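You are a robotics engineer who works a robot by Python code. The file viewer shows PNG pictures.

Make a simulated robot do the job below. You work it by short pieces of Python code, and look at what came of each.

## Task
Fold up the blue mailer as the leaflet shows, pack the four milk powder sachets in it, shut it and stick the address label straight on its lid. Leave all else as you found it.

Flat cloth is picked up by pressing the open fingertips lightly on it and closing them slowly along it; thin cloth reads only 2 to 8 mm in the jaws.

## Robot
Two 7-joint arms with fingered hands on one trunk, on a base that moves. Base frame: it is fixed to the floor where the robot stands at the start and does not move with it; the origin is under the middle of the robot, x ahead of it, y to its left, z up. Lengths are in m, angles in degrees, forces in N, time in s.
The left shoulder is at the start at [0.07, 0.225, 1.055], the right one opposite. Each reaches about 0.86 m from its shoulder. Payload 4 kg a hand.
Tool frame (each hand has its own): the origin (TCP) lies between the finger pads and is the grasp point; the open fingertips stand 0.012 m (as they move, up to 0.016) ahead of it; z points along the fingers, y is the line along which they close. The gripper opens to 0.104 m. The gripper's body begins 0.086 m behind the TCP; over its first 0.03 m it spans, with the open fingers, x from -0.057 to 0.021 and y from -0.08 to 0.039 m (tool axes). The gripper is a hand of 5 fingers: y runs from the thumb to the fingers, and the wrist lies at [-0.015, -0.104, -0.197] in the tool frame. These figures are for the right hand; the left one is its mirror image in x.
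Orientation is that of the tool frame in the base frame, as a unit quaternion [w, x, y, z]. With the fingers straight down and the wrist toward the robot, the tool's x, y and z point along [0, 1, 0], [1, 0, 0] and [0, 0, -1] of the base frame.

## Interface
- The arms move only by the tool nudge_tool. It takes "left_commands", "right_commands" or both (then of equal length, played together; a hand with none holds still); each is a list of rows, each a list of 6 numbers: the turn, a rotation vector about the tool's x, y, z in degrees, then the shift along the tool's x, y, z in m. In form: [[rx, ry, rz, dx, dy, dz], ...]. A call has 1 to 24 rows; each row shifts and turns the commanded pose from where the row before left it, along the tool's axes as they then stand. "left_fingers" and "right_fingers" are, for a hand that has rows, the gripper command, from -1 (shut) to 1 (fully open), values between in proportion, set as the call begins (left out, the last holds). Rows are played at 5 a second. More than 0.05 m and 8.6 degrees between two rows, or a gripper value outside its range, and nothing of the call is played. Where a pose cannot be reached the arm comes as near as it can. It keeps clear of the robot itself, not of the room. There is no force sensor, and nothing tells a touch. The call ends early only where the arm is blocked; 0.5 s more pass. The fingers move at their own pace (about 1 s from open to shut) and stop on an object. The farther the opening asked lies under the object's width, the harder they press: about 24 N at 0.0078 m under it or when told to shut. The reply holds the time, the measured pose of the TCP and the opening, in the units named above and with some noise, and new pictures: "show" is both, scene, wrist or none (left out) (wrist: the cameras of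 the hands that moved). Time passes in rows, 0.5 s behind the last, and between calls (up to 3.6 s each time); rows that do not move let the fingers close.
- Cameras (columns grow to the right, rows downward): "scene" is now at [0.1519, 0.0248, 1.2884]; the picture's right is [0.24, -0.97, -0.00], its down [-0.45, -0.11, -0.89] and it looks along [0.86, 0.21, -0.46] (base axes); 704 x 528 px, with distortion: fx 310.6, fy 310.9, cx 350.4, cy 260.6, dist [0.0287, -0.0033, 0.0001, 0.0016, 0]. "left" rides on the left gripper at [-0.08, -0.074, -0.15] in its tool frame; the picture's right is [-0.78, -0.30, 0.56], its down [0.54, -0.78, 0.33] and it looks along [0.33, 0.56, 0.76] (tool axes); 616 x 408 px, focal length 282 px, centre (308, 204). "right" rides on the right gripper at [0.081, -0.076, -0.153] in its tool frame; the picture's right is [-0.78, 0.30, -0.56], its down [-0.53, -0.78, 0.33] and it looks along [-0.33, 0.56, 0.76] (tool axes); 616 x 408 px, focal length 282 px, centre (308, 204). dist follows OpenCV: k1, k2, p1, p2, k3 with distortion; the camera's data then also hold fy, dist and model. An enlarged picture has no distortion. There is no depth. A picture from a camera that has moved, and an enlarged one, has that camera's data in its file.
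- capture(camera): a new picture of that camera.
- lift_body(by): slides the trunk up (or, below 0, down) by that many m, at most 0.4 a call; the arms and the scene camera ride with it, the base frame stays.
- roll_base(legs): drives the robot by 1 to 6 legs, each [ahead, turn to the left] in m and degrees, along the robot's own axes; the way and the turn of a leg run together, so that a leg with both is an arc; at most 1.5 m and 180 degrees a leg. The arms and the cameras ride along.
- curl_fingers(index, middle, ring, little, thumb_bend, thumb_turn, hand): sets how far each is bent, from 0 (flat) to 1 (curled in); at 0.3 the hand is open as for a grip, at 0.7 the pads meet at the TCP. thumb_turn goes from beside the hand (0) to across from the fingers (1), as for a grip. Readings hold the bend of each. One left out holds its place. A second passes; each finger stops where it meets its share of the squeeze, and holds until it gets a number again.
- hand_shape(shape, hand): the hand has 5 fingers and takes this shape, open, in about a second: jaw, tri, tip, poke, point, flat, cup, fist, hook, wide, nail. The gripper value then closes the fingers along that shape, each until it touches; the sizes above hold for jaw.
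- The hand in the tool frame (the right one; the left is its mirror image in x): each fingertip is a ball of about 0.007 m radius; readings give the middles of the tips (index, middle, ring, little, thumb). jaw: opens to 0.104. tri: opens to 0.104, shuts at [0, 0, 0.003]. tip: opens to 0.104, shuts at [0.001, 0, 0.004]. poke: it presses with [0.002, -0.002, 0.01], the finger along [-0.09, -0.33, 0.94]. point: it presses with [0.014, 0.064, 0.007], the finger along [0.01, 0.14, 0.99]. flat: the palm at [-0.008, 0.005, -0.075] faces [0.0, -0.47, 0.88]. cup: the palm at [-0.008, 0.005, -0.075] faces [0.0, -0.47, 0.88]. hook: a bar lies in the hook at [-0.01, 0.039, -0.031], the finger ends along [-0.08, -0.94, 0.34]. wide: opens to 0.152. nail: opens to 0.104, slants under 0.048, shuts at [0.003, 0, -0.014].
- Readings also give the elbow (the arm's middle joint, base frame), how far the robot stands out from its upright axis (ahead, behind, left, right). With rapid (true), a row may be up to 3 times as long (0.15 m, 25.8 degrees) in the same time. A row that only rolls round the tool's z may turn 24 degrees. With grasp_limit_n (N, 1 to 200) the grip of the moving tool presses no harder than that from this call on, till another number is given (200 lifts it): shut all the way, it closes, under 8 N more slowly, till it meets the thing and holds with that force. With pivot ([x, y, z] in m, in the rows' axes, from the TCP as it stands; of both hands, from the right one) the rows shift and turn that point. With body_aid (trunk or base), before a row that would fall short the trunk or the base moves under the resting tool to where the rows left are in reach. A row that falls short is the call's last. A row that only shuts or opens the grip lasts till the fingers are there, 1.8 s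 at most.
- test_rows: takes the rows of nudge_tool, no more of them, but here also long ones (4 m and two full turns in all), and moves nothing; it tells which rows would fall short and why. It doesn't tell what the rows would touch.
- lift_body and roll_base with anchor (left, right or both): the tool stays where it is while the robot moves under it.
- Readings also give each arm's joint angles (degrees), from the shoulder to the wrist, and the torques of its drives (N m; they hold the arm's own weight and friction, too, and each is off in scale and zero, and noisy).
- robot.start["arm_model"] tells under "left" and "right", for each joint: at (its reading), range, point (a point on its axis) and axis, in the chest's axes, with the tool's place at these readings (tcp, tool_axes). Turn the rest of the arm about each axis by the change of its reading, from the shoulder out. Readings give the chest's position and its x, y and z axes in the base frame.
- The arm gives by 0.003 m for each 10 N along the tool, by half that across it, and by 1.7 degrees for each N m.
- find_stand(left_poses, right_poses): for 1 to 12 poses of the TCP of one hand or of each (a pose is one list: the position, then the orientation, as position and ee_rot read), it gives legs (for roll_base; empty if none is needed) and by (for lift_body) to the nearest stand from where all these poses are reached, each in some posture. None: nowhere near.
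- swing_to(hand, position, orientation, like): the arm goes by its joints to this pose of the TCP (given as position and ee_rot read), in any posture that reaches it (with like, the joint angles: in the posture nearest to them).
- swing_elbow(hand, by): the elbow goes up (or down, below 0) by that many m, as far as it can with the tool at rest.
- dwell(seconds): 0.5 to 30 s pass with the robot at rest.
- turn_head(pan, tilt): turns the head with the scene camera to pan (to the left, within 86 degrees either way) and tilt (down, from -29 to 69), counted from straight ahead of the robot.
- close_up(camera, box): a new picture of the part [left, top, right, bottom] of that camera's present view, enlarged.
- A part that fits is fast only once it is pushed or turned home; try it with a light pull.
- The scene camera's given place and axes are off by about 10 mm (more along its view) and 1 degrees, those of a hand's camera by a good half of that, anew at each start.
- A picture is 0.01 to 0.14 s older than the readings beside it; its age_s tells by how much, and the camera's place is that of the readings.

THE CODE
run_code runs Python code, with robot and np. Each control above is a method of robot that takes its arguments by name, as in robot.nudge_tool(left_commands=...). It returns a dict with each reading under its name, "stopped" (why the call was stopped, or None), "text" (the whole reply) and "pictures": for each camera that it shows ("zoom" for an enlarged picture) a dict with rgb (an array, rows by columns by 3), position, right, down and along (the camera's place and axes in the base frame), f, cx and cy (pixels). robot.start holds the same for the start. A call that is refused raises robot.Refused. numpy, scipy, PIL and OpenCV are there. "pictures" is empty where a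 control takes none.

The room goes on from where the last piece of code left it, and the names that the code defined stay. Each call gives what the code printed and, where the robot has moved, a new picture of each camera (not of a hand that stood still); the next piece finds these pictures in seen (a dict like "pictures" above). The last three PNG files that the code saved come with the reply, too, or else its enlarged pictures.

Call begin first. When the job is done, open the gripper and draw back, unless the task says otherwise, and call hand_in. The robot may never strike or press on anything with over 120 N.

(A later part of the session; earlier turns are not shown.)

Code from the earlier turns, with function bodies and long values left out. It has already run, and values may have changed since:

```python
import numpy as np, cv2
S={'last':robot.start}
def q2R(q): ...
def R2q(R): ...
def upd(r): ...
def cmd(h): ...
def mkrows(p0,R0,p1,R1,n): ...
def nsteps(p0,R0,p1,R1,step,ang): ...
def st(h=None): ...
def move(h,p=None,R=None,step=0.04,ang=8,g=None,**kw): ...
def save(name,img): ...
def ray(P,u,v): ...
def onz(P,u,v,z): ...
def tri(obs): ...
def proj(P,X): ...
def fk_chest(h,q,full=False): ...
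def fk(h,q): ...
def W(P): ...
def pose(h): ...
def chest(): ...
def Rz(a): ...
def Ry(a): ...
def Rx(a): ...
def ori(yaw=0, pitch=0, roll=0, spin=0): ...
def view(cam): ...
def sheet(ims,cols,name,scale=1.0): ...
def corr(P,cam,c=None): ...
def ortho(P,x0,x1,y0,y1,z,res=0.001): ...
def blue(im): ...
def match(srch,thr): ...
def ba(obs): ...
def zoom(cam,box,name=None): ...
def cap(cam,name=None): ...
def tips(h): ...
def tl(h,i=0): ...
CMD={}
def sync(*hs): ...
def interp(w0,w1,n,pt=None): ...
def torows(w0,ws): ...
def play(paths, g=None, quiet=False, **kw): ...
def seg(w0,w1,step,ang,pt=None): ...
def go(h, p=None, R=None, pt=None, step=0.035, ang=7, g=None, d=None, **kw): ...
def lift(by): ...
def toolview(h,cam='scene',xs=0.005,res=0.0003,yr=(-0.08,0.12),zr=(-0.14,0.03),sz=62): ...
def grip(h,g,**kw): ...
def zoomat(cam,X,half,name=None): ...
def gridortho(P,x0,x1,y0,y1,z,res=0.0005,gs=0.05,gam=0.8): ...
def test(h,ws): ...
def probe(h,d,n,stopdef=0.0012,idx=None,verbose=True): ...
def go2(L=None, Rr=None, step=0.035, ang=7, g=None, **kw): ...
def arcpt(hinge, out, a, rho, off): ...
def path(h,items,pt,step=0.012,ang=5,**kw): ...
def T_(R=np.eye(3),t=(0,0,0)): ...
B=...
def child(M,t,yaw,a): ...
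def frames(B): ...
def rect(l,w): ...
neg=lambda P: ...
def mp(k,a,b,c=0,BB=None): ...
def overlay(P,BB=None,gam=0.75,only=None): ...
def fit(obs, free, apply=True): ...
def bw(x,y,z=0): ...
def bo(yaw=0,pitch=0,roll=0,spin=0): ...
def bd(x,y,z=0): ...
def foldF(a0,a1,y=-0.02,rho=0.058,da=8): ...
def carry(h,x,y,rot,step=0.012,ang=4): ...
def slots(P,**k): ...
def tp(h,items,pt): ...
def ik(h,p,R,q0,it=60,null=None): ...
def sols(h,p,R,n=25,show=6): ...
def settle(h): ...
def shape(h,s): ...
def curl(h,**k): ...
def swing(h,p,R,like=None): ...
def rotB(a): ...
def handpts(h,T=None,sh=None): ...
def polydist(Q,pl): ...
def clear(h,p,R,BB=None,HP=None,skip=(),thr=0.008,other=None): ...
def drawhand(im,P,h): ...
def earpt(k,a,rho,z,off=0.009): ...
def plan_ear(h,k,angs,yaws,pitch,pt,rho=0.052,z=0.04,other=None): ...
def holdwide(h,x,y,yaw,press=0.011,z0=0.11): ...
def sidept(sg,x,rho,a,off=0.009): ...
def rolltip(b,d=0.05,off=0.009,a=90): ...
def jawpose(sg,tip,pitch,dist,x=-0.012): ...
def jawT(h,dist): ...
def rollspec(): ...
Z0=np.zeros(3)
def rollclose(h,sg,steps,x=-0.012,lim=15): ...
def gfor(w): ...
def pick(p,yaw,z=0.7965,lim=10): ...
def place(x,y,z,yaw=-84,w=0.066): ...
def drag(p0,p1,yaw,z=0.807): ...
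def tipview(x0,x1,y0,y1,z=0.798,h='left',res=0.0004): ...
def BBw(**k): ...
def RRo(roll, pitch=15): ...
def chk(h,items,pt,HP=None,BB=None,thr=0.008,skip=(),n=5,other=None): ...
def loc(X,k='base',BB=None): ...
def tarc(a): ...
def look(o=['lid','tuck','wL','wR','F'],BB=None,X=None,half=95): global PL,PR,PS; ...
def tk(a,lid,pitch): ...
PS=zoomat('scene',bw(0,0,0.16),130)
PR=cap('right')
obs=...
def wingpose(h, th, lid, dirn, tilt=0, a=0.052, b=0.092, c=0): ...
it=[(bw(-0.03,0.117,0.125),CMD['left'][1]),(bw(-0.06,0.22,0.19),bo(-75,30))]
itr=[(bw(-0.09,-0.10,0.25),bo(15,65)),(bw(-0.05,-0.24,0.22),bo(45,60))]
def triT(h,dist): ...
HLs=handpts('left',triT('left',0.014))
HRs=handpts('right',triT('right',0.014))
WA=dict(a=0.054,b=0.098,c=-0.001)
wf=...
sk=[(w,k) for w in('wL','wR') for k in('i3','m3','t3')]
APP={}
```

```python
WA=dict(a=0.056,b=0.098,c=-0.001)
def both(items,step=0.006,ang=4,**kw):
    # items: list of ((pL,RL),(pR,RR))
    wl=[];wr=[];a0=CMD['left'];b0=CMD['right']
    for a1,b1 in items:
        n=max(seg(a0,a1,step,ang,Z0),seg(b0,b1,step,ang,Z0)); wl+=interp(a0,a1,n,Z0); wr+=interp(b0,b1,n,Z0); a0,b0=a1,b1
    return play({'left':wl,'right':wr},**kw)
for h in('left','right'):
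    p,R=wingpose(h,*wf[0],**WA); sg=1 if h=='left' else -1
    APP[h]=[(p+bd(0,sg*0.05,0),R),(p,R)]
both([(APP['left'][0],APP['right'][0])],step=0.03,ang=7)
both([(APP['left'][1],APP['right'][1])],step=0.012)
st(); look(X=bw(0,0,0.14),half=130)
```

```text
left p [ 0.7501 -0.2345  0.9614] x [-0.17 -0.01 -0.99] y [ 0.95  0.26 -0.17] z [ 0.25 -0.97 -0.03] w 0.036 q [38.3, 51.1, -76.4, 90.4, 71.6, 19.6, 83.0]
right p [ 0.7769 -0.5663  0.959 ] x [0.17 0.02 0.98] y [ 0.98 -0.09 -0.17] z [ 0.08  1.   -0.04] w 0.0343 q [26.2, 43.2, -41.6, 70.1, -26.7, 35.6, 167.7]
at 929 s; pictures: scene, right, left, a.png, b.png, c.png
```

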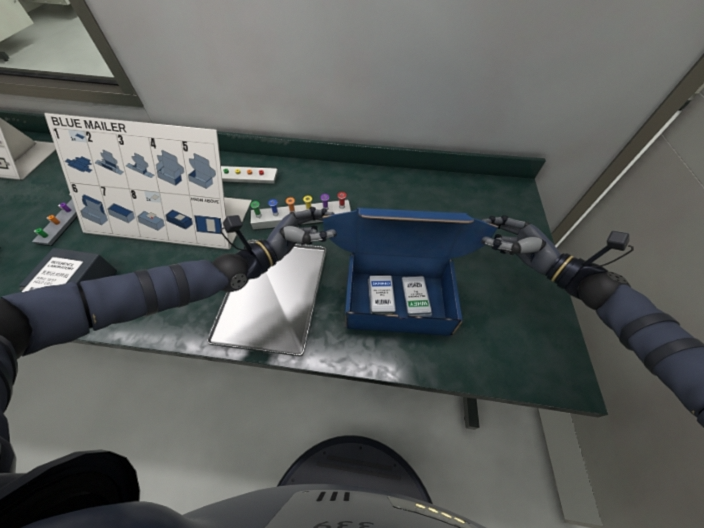

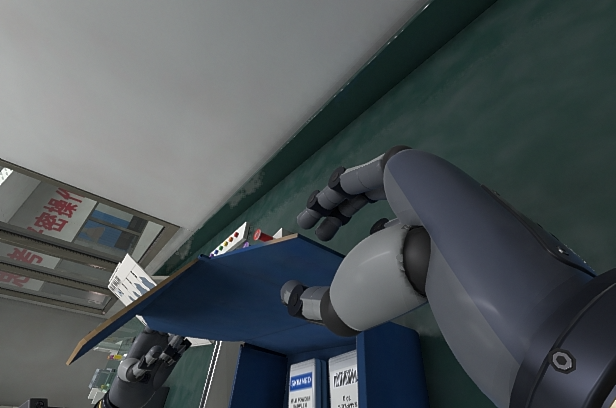

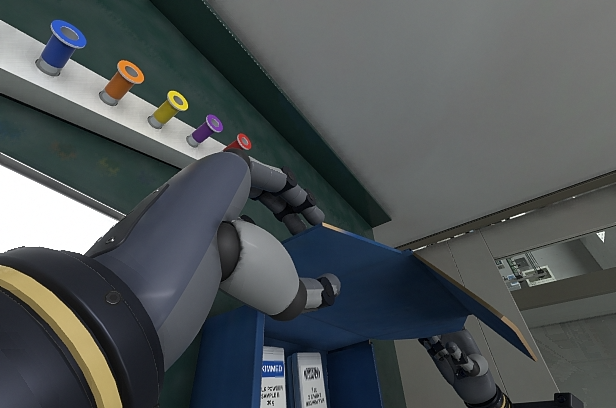

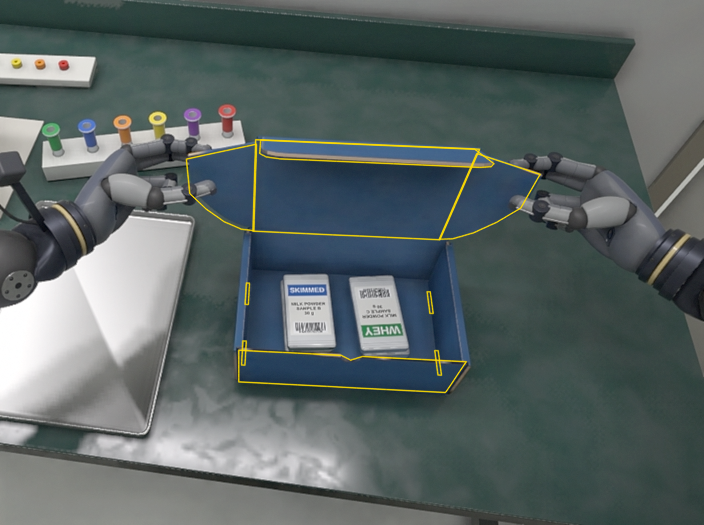

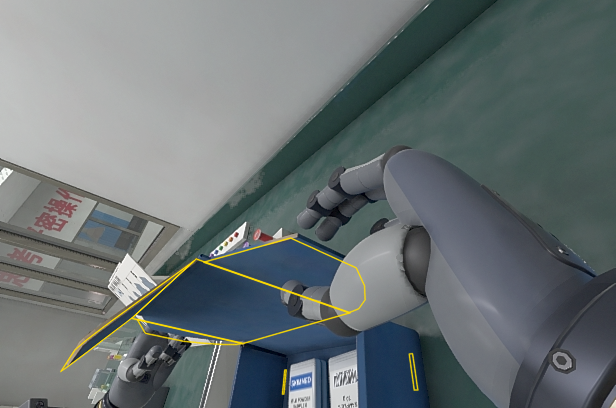

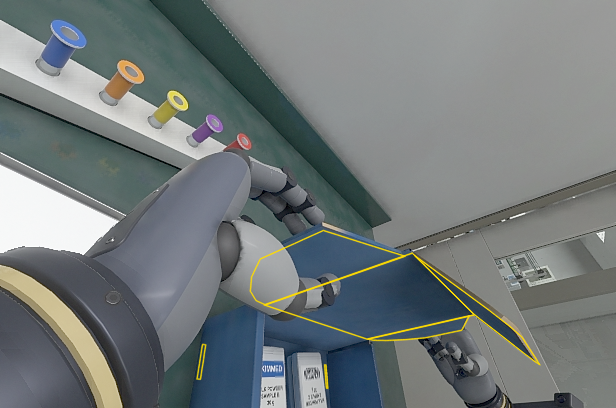

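```python
play({'left':[CMD['left']],'right':[CMD['right']]},g={'left':-1,'right':-1},grasp_limit_n=24)
print(S['last']['left_fingertips'],S['last']['right_fingertips'])
def wb(f): return (wingpose('left',*f,**WA),wingpose('right',*f,**WA))
wf=[(0,0,10,10),(8,0,25,10),(16,0,36,10),(25,0,45,10),(35,0,52,10),(45,0,57,10),(60,0,62,10),(75,0,66,10),(90,1,69,10),(100,2,70,10)]
for h in('left','right'): print(tp(h,[wingpose(h,*f,**WA) for f in wf[1:]],Z0)[:200].split('\n')[0])
both([wb(f) for f in wf[1:6]],quiet=True)
for h in('left','right'): print((pose(h)[0]-CMD[h][0]).round(4))
B.update(wL=45,wR=45,lid=0); look(X=bw(0,0,0.14),half=130)
```

```text
[[-0.009, 0.0054, 0.0042], [0.0086, 0.0087, 0.0022], [0.0248, -0.007, -0.0566], [0.036, -0.0082, -0.0634], [0.0001, -0.0066, 0.0022]] [[0.0067, 0.0035, 0.0037], [-0.0081, 0.0058, 0.0039], [-0.0246, -0.0074, -0.0586], [-0.0357, -0.0087, -0.0638], [-0.0012, -0.0081, 0.002]]
every row is in reach
every row is in reach
[-0.0014  0.002   0.001 ]
[-0.0016 -0.0014 -0.0003]
at 934 s; pictures: scene, right, left, a.png, b.png, c.png
```

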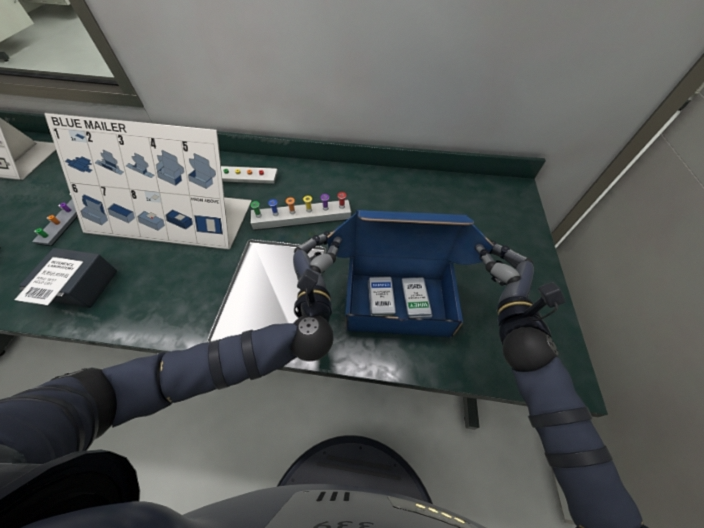

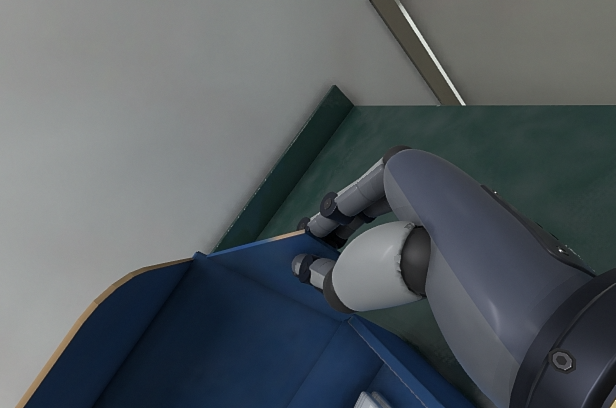

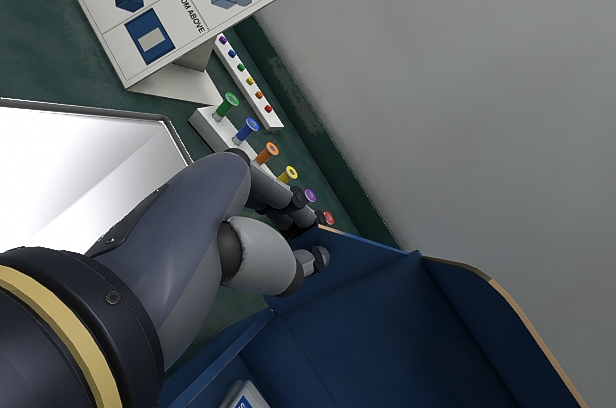

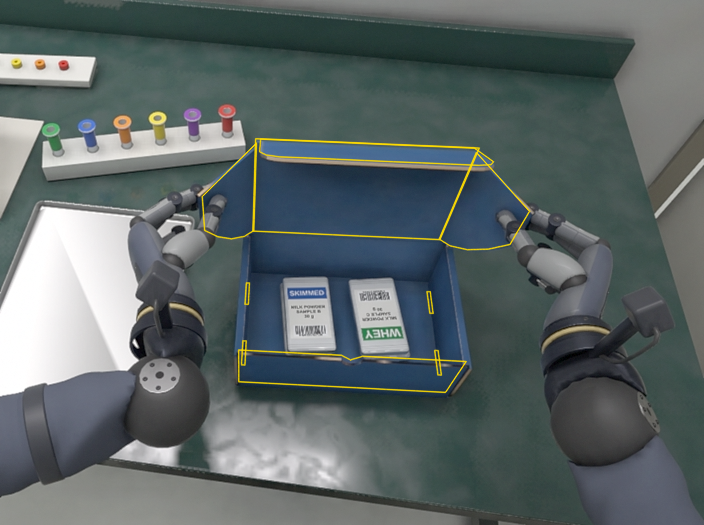

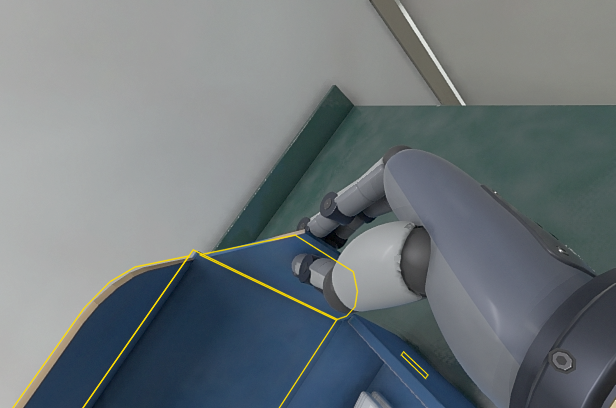

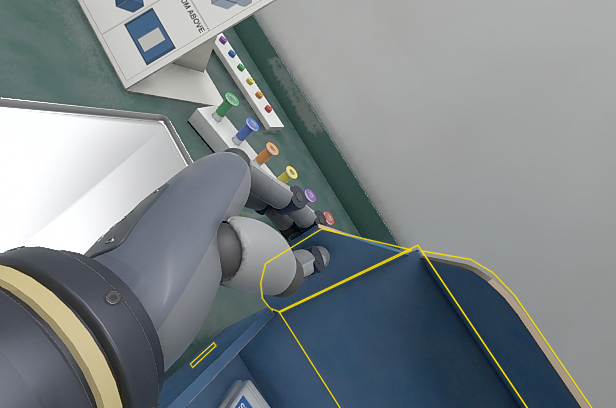

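```python
both([wb(f) for f in wf[6:]],quiet=True)
for h in('left','right'): print((pose(h)[0]-CMD[h][0]).round(4),S['last'][h+'_fingertips'])
B.update(wL=100,wR=100,lid=2); look(X=bw(0,0,0.14),half=110)
```

```text
[-0.0021  0.0057  0.0023] [[-0.0076, 0.0061, 0.0043], [0.0108, 0.0066, 0.0027], [0.0247, -0.0045, -0.0655], [0.0367, -0.0061, -0.0711], [0.0003, -0.0073, 0.0027]]
[-0.0029 -0.0097  0.0002] [[0.0074, 0.0037, 0.0044], [-0.0127, 0.0048, 0.0032], [-0.0248, -0.0039, -0.0649], [-0.0373, -0.0053, -0.0697], [0.0001, -0.0085, 0.0032]]
at 937 s; pictures: scene, right, left, a.png, b.png, c.png
```

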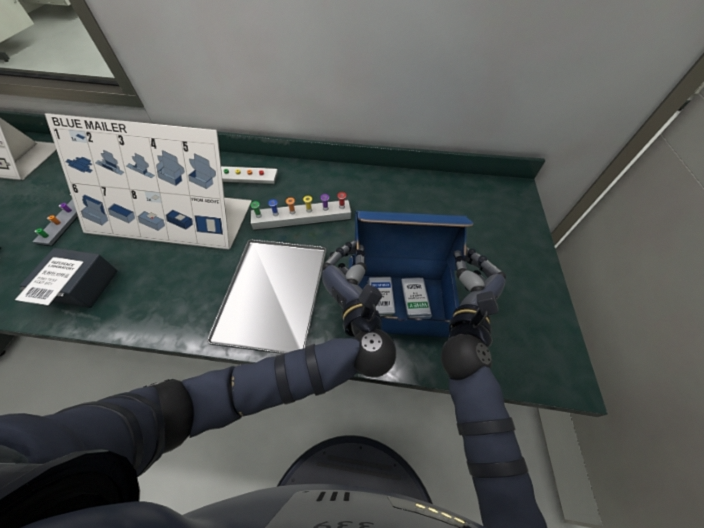

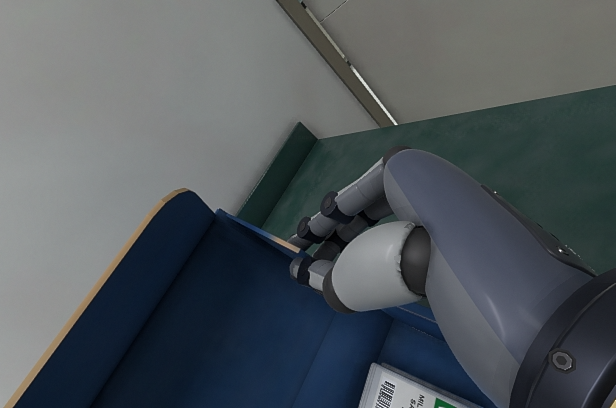

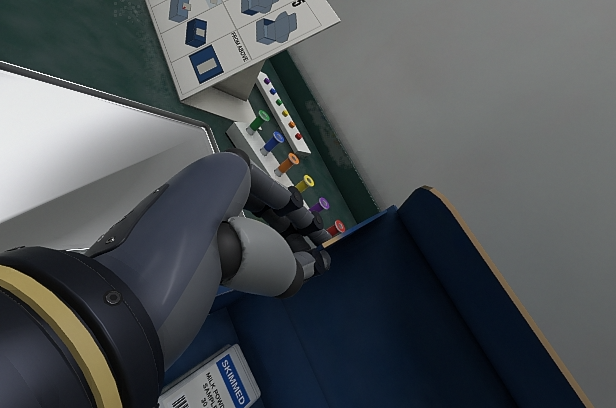

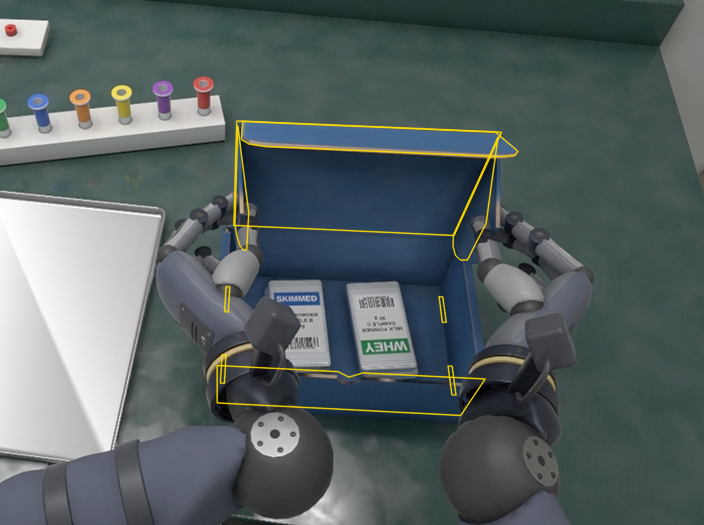

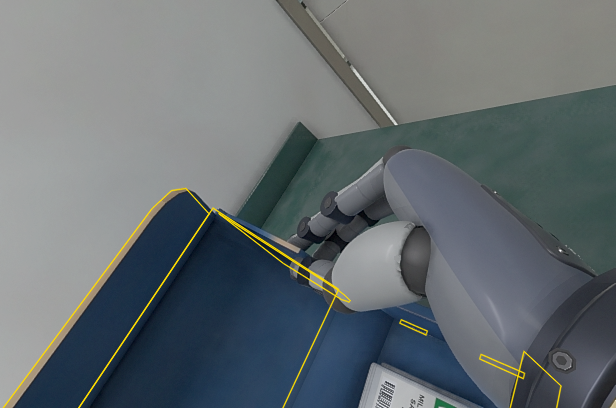

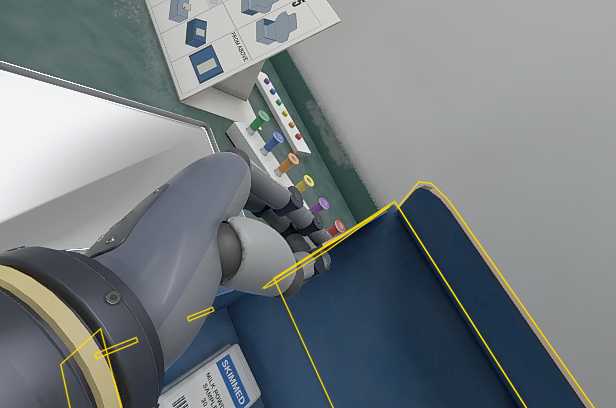

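```python
print(S['last']['text'][:300])
zr=zoom('right',[170,150,440,330]); zl=zoom('left',[230,150,500,330]); zs=zoomat('scene',bw(0.04,0,0.14),60)
g=lambda P,gam=0.55:(255*(P['rgb']/255.)**gam).astype(np.uint8)
save('a.png',g(zs,0.7)); save('b.png',g(zr)); save('c.png',g(zl))
for h in('left','right'): print(loc(tips(h)[0]).round(4),loc(tips(h)[4]).round(4),loc(pose(h)[0]).round(4), np.degrees(cv2.Rodrigues(CMD[h][1].T@pose(h)[1])[0].ravel()).round(1),S['last'][h+'_joint torques'])
```

```text
time: 936.9
left_position: [0.741, -0.1482, 0.9625]
left_ee_rot: [0.647, -0.008, 0.761, -0.031]
left_width: 0.0006
left_shape: tri
left_bend: [0.7, 0.7, 1.0, 1.0, 0.7, 1.0]
left_fingertips: [[-0.0076, 0.0061, 0.0043], [0.0108, 0.0066, 0.0027], [0.0247, -0.0045, -0.0655], [0.0367, -0.0061, -0.0711], 
[0.0278 0.1105 0.187 ] [0.0207 0.0983 0.1802] [0.0205 0.1061 0.1805] [-1.1 -0.3 -0.1] [3.63, -6.85, -1.76, 3.66, 0.58, -2.08, -0.47]
[ 0.0249 -0.1118  0.1848] [ 0.0187 -0.1006  0.1784] [ 0.0184 -0.1097  0.1784] [-1.6  0.  -0.2] [3.29, -3.12, -8.66, 6.34, 0.65, 3.09, 0.04]
at 937 s; pictures: a.png, b.png, c.png
```

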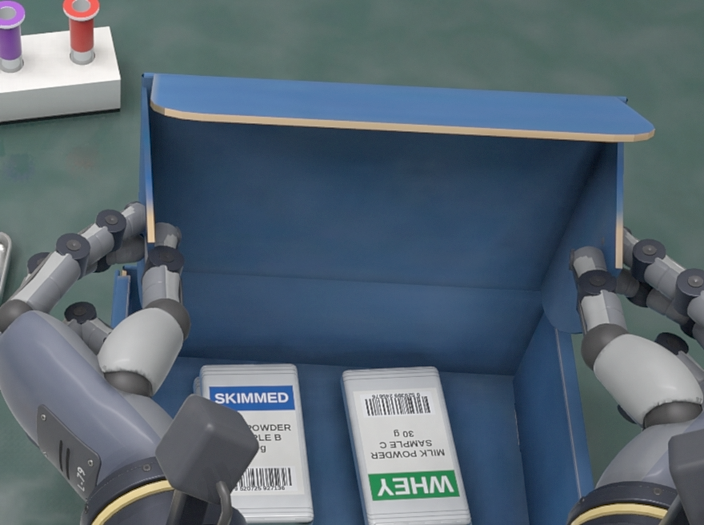

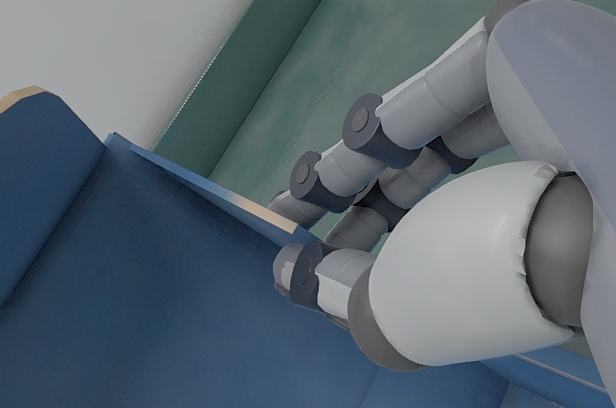

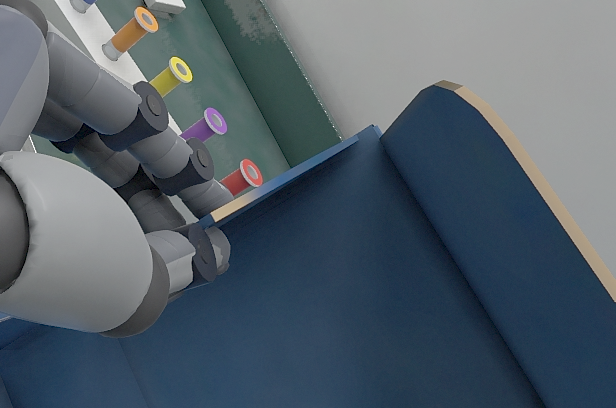

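```python
obs=[(zs,'lid',0.151,0.11,143,75),(zs,'lid',0.151,-0.11,628,98),(zs,'wL',0.072,-0.119,151,242),(zs,'wR',0.072,0.119,620,267),(zr,'wR',0.072,0.119,298,230),(zr,'lid',0.151,-0.11,112,135),(zl,'wL',0.072,-0.119,212,218),(zl,'lid',0.151,0.11,376,127),
 (zs,'tuck',0.075,0.087,178,116),(zs,'tuck',0.075,-0.087,625,138),(PS,'F',0.081,-0.011,337,377),(PS,'F',0.081,0.011,362,378)]
B0=dict(B)
fit(obs,['x','y','rot','lid','wL','wR','tuck'],apply=False)
BIAS={'left':bd(0.002,-0.0057,-0.001),'right':bd(0.003,0.0097,0)}
def wb(f):
    return tuple((p+BIAS[h],R) for h in('left','right') for p,R in [wingpose(h,*f,**WA)])
both([wb((99,2,70,10))],quiet=True,step=0.003)
for h in('left','right'): print((pose(h)[0]-CMD[h][0]).round(4),((loc(tips(h)[0])+loc(tips(h)[4]))/2).round(4))
zs=zoomat('scene',bw(0.04,0,0.14),60); save('a.png',g(zs,0.7))
```

```text
{'x': 0.6778, 'y': -0.4063, 'rot': 4.2114, 'lid': 1.3323, 'wL': 97.0643, 'wR': 92.0482, 'tuck': 55.3736} res mm [-0.3  0.3 -0.1  1.6  1.3  0.7  0.4  1.9 -2.8 -0.9 -2.8 -1.7  0.2 -1.5 -0.8 -3.6  5.9 -0.1  0.3  0.5 -1.1 -0.7 -1.  -0.2]
[-0.0025  0.0071  0.0021] [0.0252 0.1019 0.1807]
[-0.002  -0.0107 -0.0008] [ 0.026  -0.0987  0.1817]
at 938 s; pictures: scene, right, a.png
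```

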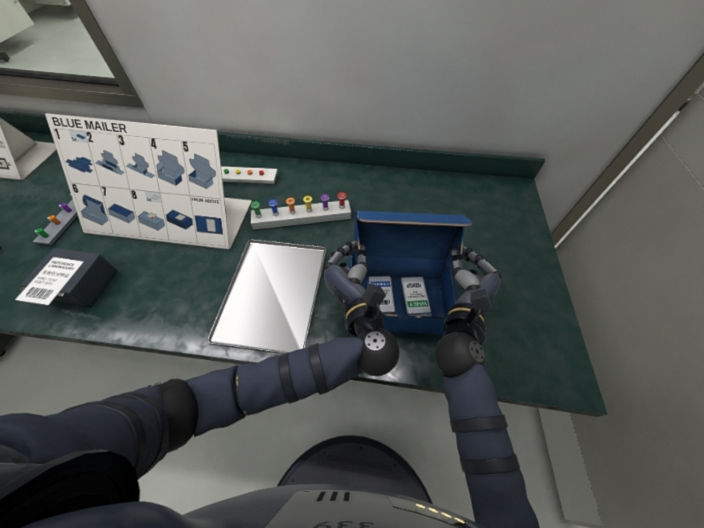

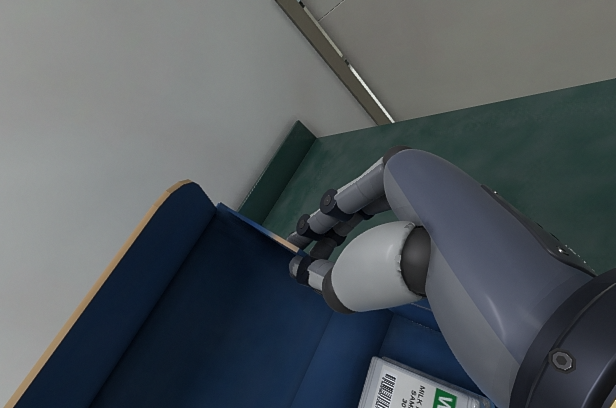

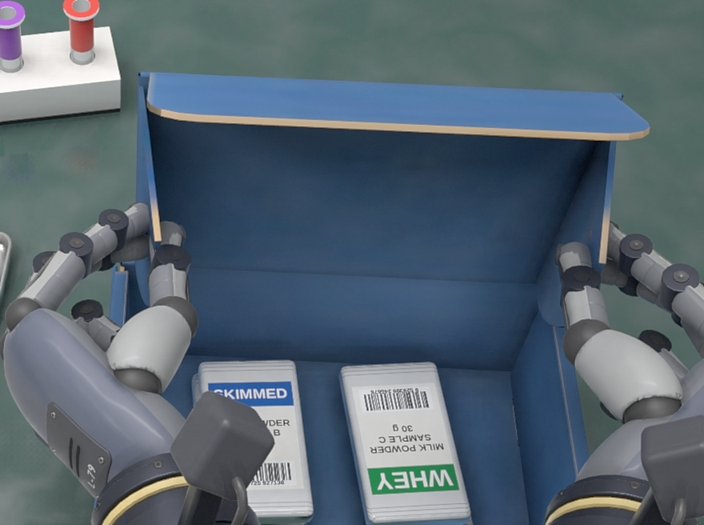

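```python
both([wb((99,8,70,10)),wb((99,16,70,10)),wb((98,25,70,10))],quiet=True,step=0.005)
for h in('left','right'): print((pose(h)[0]-CMD[h][0]).round(4),((loc(tips(h)[0])+loc(tips(h)[4]))/2).round(4))
B.update(wL=99,wR=98,lid=25,tuck=56)
zs=zoomat('scene',bw(0.0,0,0.12),70); save('a.png',g(zs,0.7)); save('b.png',overlay(zs,only=['lid','tuck','wL','wR','F']))
```

```text
[-0.0014  0.0068  0.0053] [-0.0071  0.103   0.1538]
[-0.0021 -0.0097  0.003 ] [-0.0077 -0.099   0.1547]
at 941 s; pictures: scene, right, left, a.png, b.png
```

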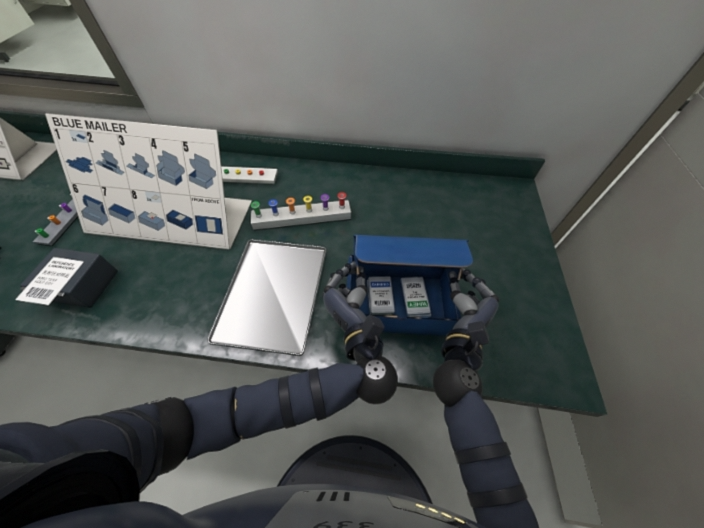

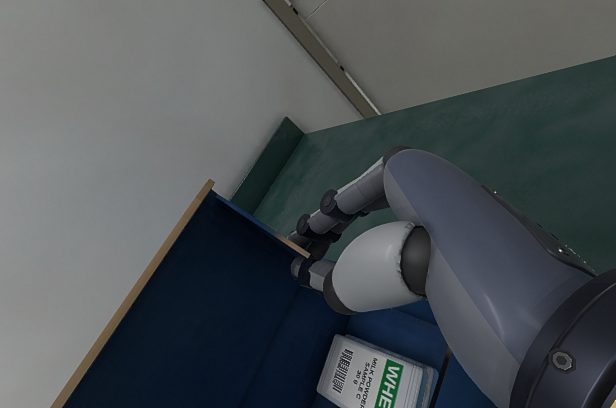

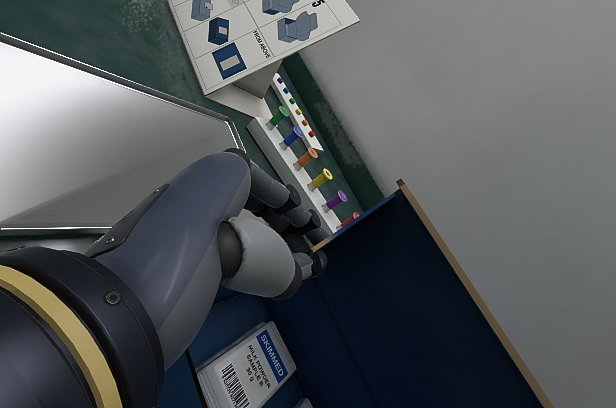

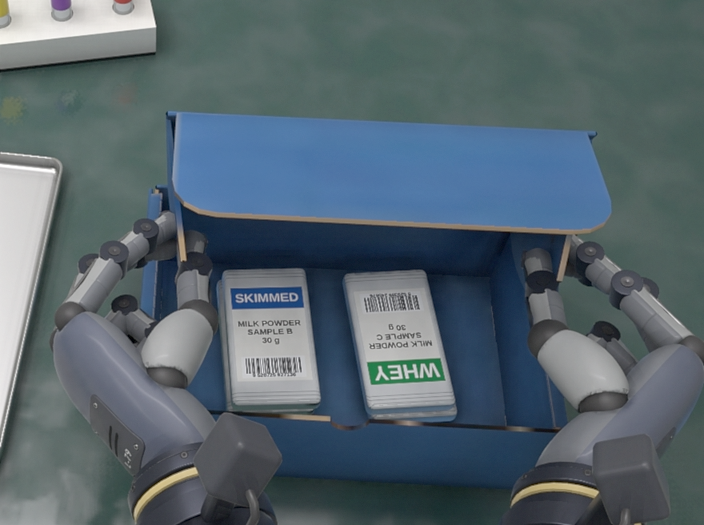

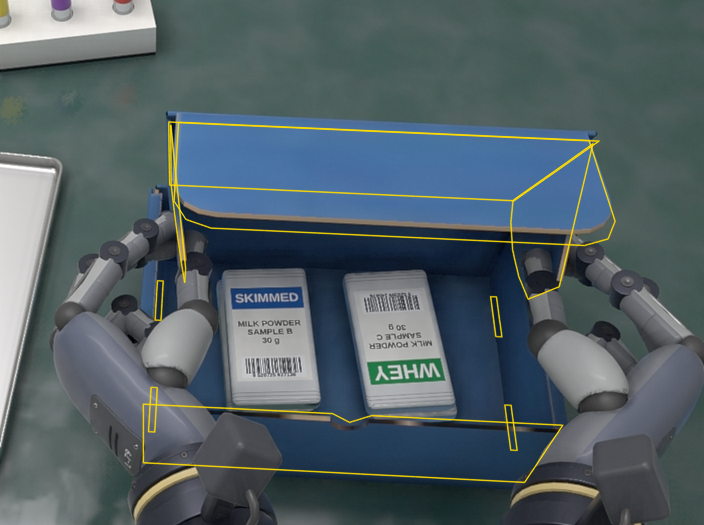

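```python
HLs=handpts('left'); HRs=handpts('right')
nx=[(97,33,69,12),(96,40,68,15),(95,45,66,17)]
for f in nx:
    BB=BBw(wL=f[0],wR=f[0],lid=f[1]-2,x=B['x']-0.003); l=wingpose('left',*f,**WA); r=wingpose('right',*f,**WA)
    print(f,clear('left',*l,BB=BB,HP=HLs,skip=['wL'],other=(r,HRs),thr=0.012),clear('right',*r,BB=BB,HP=HRs,skip=['wR'],thr=0.012))
both([wb(f) for f in nx],quiet=True,step=0.005)
for h in('left','right'): print((pose(h)[0]-CMD[h][0]).round(4),((loc(tips(h)[0])+loc(tips(h)[4]))/2).round(4))
B.update(wL=95,wR=95,lid=42)
zs=zoomat('scene',bw(0.0,0,0.12),70); save('a.png',g(zs,0.7)); save('b.png',overlay(zs,only=['lid','tuck','wL','wR','F']))
```

```text
(97, 33, 69, 12) [] []
(96, 40, 68, 15) ['F-l2 7', 'eFL-l2 9', 'sL-l1 5', 'rL-l1 5', 'iL-l2 8'] ['F-l2 7', 'eFR-l2 9', 'sR-l2 6', 'rR-l2 6', 'iR-l2 9']
(95, 45, 66, 17) ['F-l2 4', 'eFL-l2 5', 'sL-l2 0', 'rL-l2 2', 'iL-l2 6'] ['F-l2 4', 'eFR-l2 5', 'sR-l2 0', 'rR-l2 2', 'iR-l2 7']
[-0.0028  0.0049  0.0038] [-0.0262  0.103   0.1191]
[-0.003  -0.0081  0.0002] [-0.0255 -0.1005  0.1178]
at 943 s; pictures: scene, right, left, a.png, b.png
```

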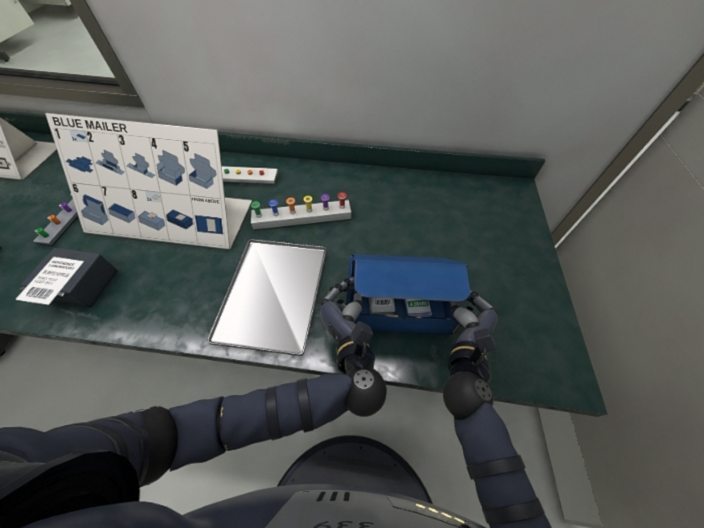

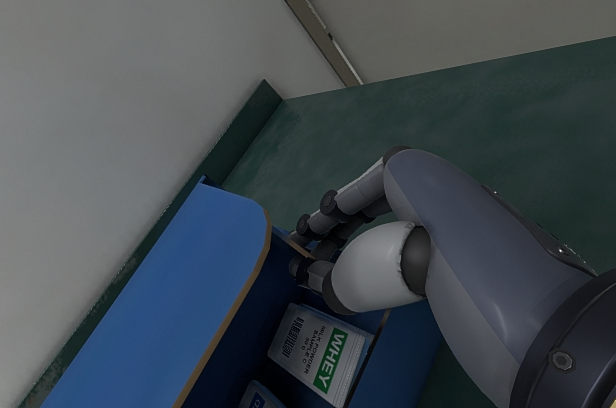

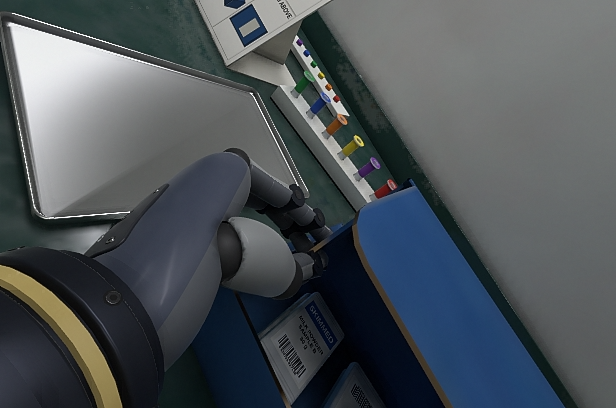

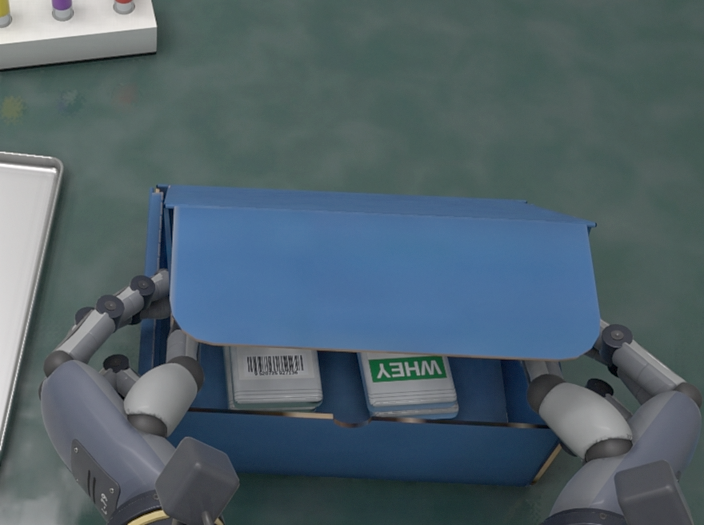

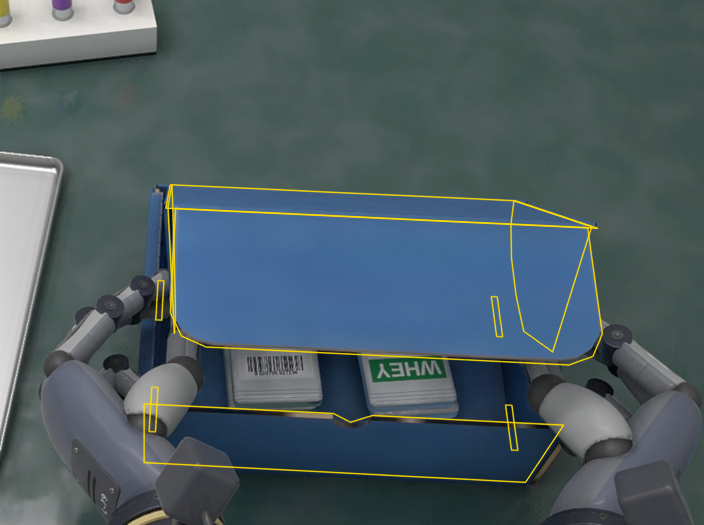

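```python
go2(dict(d=bd(0,0.007,0)),dict(d=bd(0,-0.011,0)),step=0.004,quiet=True)
play({'left':[CMD['left']],'right':[CMD['right']]},g={'left':gfor(0.024),'right':gfor(0.024)})
go2(dict(d=bd(-0.045,0.006,0.006)),dict(d=bd(-0.045,-0.006,0.006)),step=0.012,quiet=True)
zs=zoomat('scene',bw(0.0,0,0.12),70); save('a.png',g(zs,0.7)); save('b.png',overlay(zs,only=['lid','tuck','wL','wR','F']))
```

```text
at 947 s; pictures: scene, right, left, a.png, b.png
```

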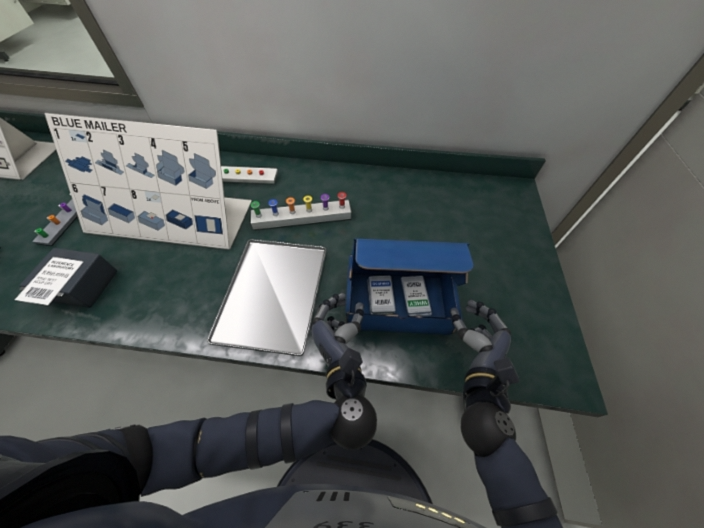

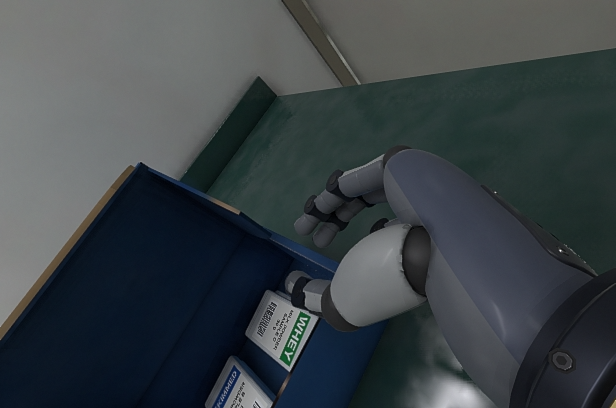

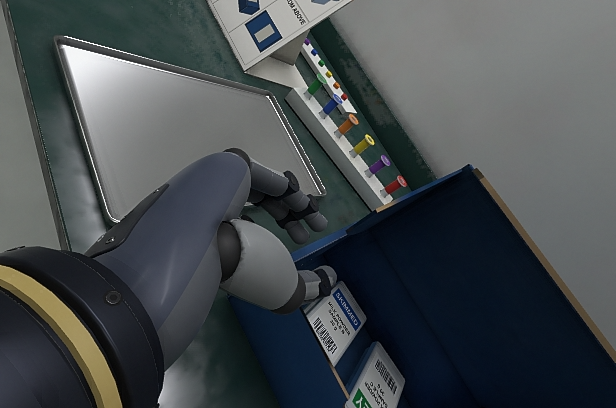

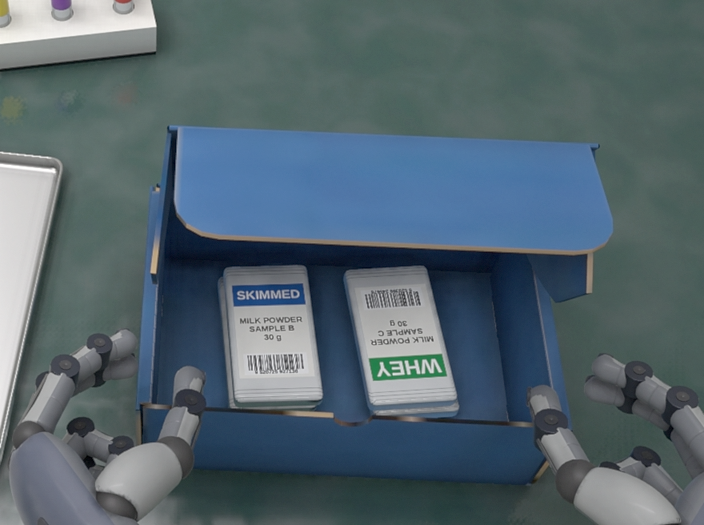

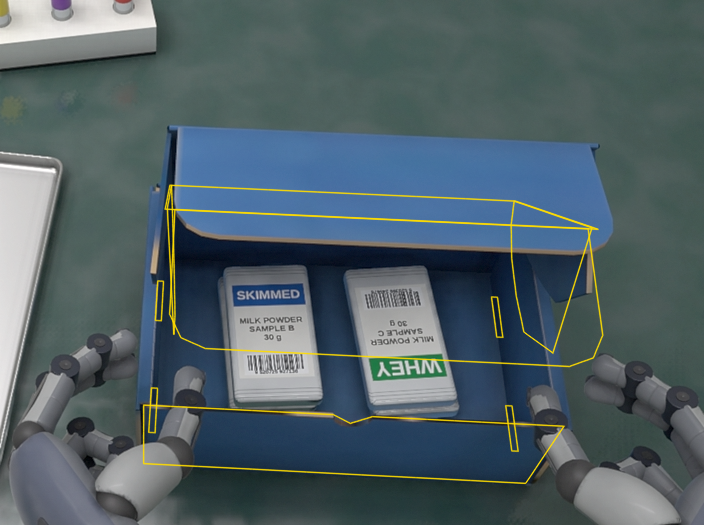

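```python
zr=zoom('right',[170,160,350,280]); zl=zoom('left',[280,170,460,290])
save('b.png',g(zr,0.5)); save('c.png',g(zl,0.5))
obs=[(zs,'lid',0.151,0.11,169,127),(zs,'lid',0.151,-0.11,598,146),(zs,'wL',0.072,-0.119,154,275),(zs,'wR',0.072,0.119,590,293),(zs,'tuck',0.075,0.087,212,236),(zs,'tuck',0.075,-0.087,578,252),(zs,'F',0.081,-0.011,333,416),(zs,'F',0.081,0.011,368,418),(zs,'F',0.081,-0.118,143,406),(zs,'F',0.081,0.118,563,427)]
fit(obs,['x','y','rot','lid','wL','wR','tuck'])
save('a.png',overlay(zs,only=['lid','tuck','wL','wR','F']))
```

```text
{'x': 0.6819, 'y': -0.4056, 'rot': 5.1978, 'lid': 25.6162, 'wL': 86.4935, 'wR': 84.8304, 'tuck': 56.7672} res mm [-1.3 -0.1  0.2 -0.4  0.1 -0.8  0.   0.  -1.4  0.3  2.6  0.7 -0.9 -0.2  1.6 -0.3 -0.8  0.3 -0.5 -0.1]
at 947 s; pictures: b.png, c.png, a.png
```

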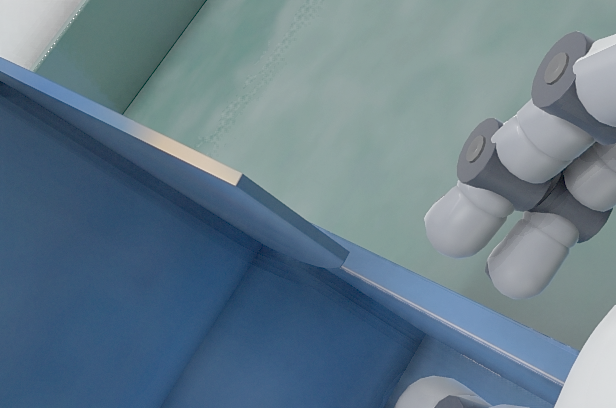

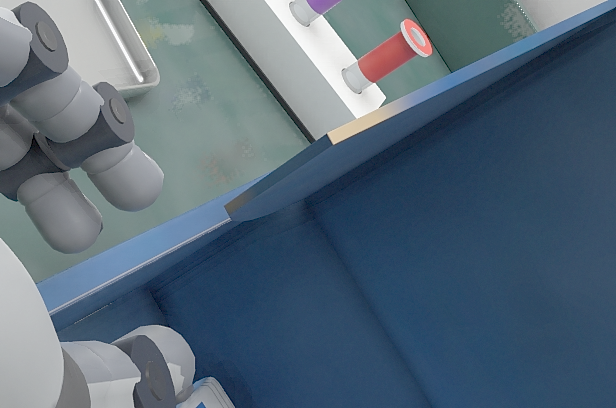

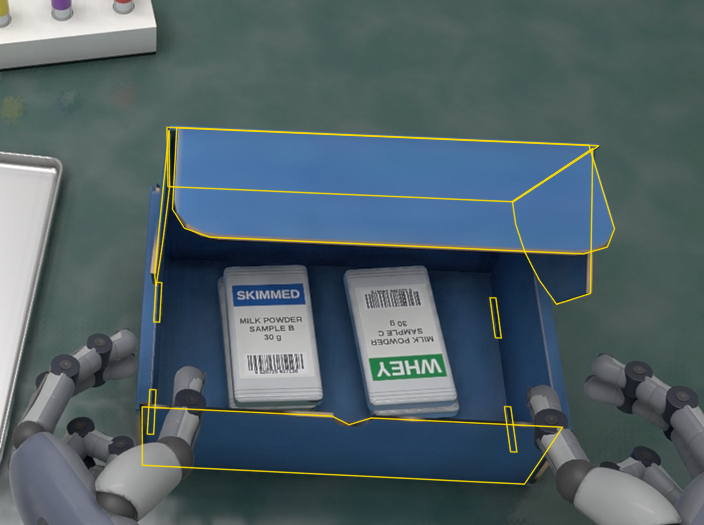

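```python
itl=[(bw(-0.12,0.17,0.17),CMD['left'][1]),(bw(-0.08,0.23,0.21),bo(-60,35,-25)),(bw(-0.0,0.22,0.22),bo(-90,0))]
itr=[(bw(-0.12,-0.17,0.17),CMD['right'][1]),(bw(-0.11,-0.19,0.24),bo(40,40,25)),(bw(-0.08,-0.12,0.29),bo(25,5))]
if chk('left',itl,Z0,thr=0.005) and chk('right',itr,Z0,thr=0.005):
    both(list(zip(itl,itr)),step=0.03,ang=7)
    shape('right','point'); grip('left',0.6); settle('left')
    tR=tl('right',0); HR=handpts('right'); HL=handpts('left'); print(tR,S['last']['left_fingertips'])
    def tpt(al,th,rho,off=0.0085,y=-0.005): return mp('tuck',rho,y,-off,BBw(lid=al,tuck=th))
    pr=[(26,57,5),(33,62,8),(40,64,12),(47,64,17),(53,64,22),(58,64,26)]
    for al,th,pi in pr:
        R=bo(25,pi); print(al,clear('right',tpt(al,th,0.02)-R@tR,R,BB=BBw(lid=al,tuck=th),HP=HR,skip=['i3'],thr=0.01))
    print(tp('right',[(tpt(al,th,0.02),bo(25,pi)) for al,th,pi in pr],tR).split('\n')[0])
st()
```

```text
left every row is in reach []
right every row is in reach []
[0.0144 0.0628 0.0003] [[-0.0089, 0.0486, 0.0044], [0.0092, 0.0493, 0.003], [0.0248, -0.0068, -0.055], [0.0363, -0.0082, -0.0617], [0.0002, -0.0501, 0.0031]]
26 []
33 []
40 []
47 []
53 []
58 []
right hand would fall short: row 2, 3, 4, 5, 6 (row 2: joint 1, 2 at its end (1 is at the shoulder); short by 0.004 m and 0.0 degrees; another posture of the arm reaches the last pose; with body_aid the robot looks for a place from which the rows are in reach)
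left p [ 0.6608 -0.1857  1.0021] x [1.   0.09 0.  ] y [ 0.09 -1.   -0.  ] z [ 0.  0. -1.] w 0.0866 q [105.2, 51.1, -127.2, 101.9, -49.1, 38.9, 118.0]
right p [ 0.6105 -0.532   1.0704] x [-0.5   0.87  0.  ] y [0.86 0.5  0.09] z [ 0.07  0.05 -1.  ] w 0.0 q [-34.9, 146.7, 13.0, 137.3, 11.4, -22.9, 119.8]
at 959 s; pictures: scene, right, left
```

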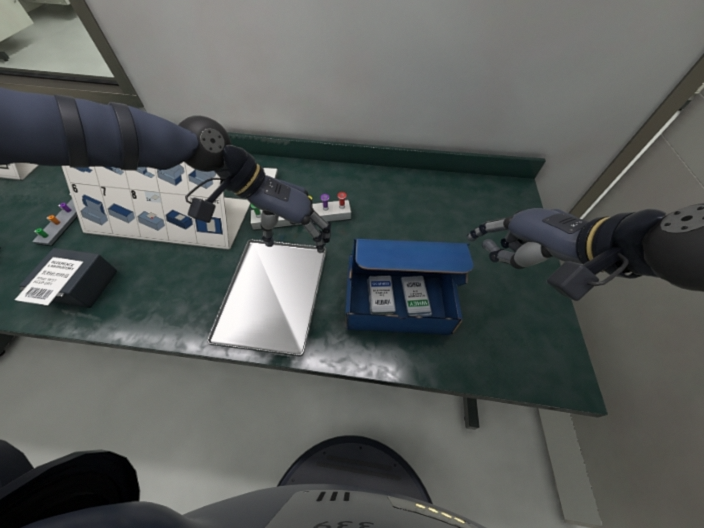

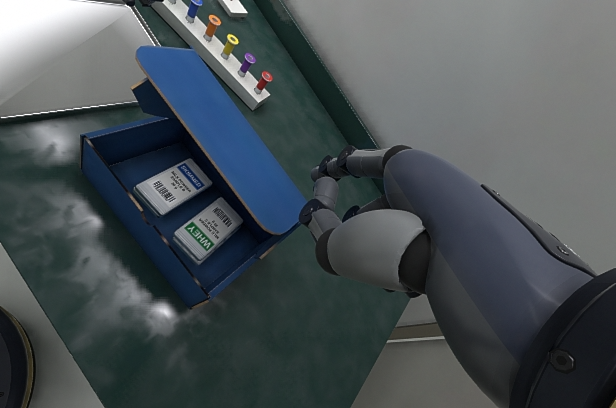

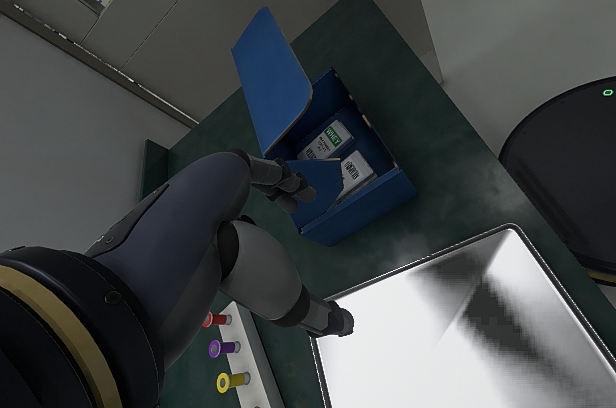

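```python
print(S['last']['right_elbow']); upd(robot.swing_elbow(hand='right',by=-0.35)); print(S['last']['text'][:200]); print(S['last']['right_elbow']); st()
print(tp('right',[(tpt(al,th,0.02),bo(25,pi)) for al,th,pi in pr]+[(tpt(57,106,0.055),bo(20,42)),(tpt(66,102,0.05),bo(20,42))],tR).split('\n')[0])
```

```text
[0.5691, -0.6616, 1.5089]
time: 960.3
left_position: [0.685, -0.0442, 1.0021]
left_ee_rot: [-0.002, 0.989, 0.149, 0.002]
left_width: 0.0866
left_shape: tri
left_bend: [0.38, 0.38, 0.95, 0.96, 0.36, 0.98]
left_fingertips: [[-0.
[0.5684, -0.778, 1.3523]
left p [ 0.6608 -0.1857  1.0021] x [1.   0.09 0.  ] y [ 0.09 -1.   -0.  ] z [ 0.  0. -1.] w 0.0866 q [105.0, 51.1, -127.2, 101.8, -49.1, 38.7, 117.9]
right p [ 0.6106 -0.5321  1.0701] x [-0.5   0.87  0.  ] y [0.86 0.5  0.09] z [ 0.07  0.05 -1.  ] w 0.0 q [-63.7, 116.4, 52.5, 137.2, 50.0, -44.5, 61.1]
right hand would fall short: row 2, 3, 4, 5, 6, 7, 8 (row 2: joint 1, 2 at its end (1 is at the shoulder); short by 0.004 m and 0.0 degrees; another posture of the arm reaches the last pose; with body_aid the robot looks for a place from which the rows are in reach)
at 960 s; pictures: scene
```

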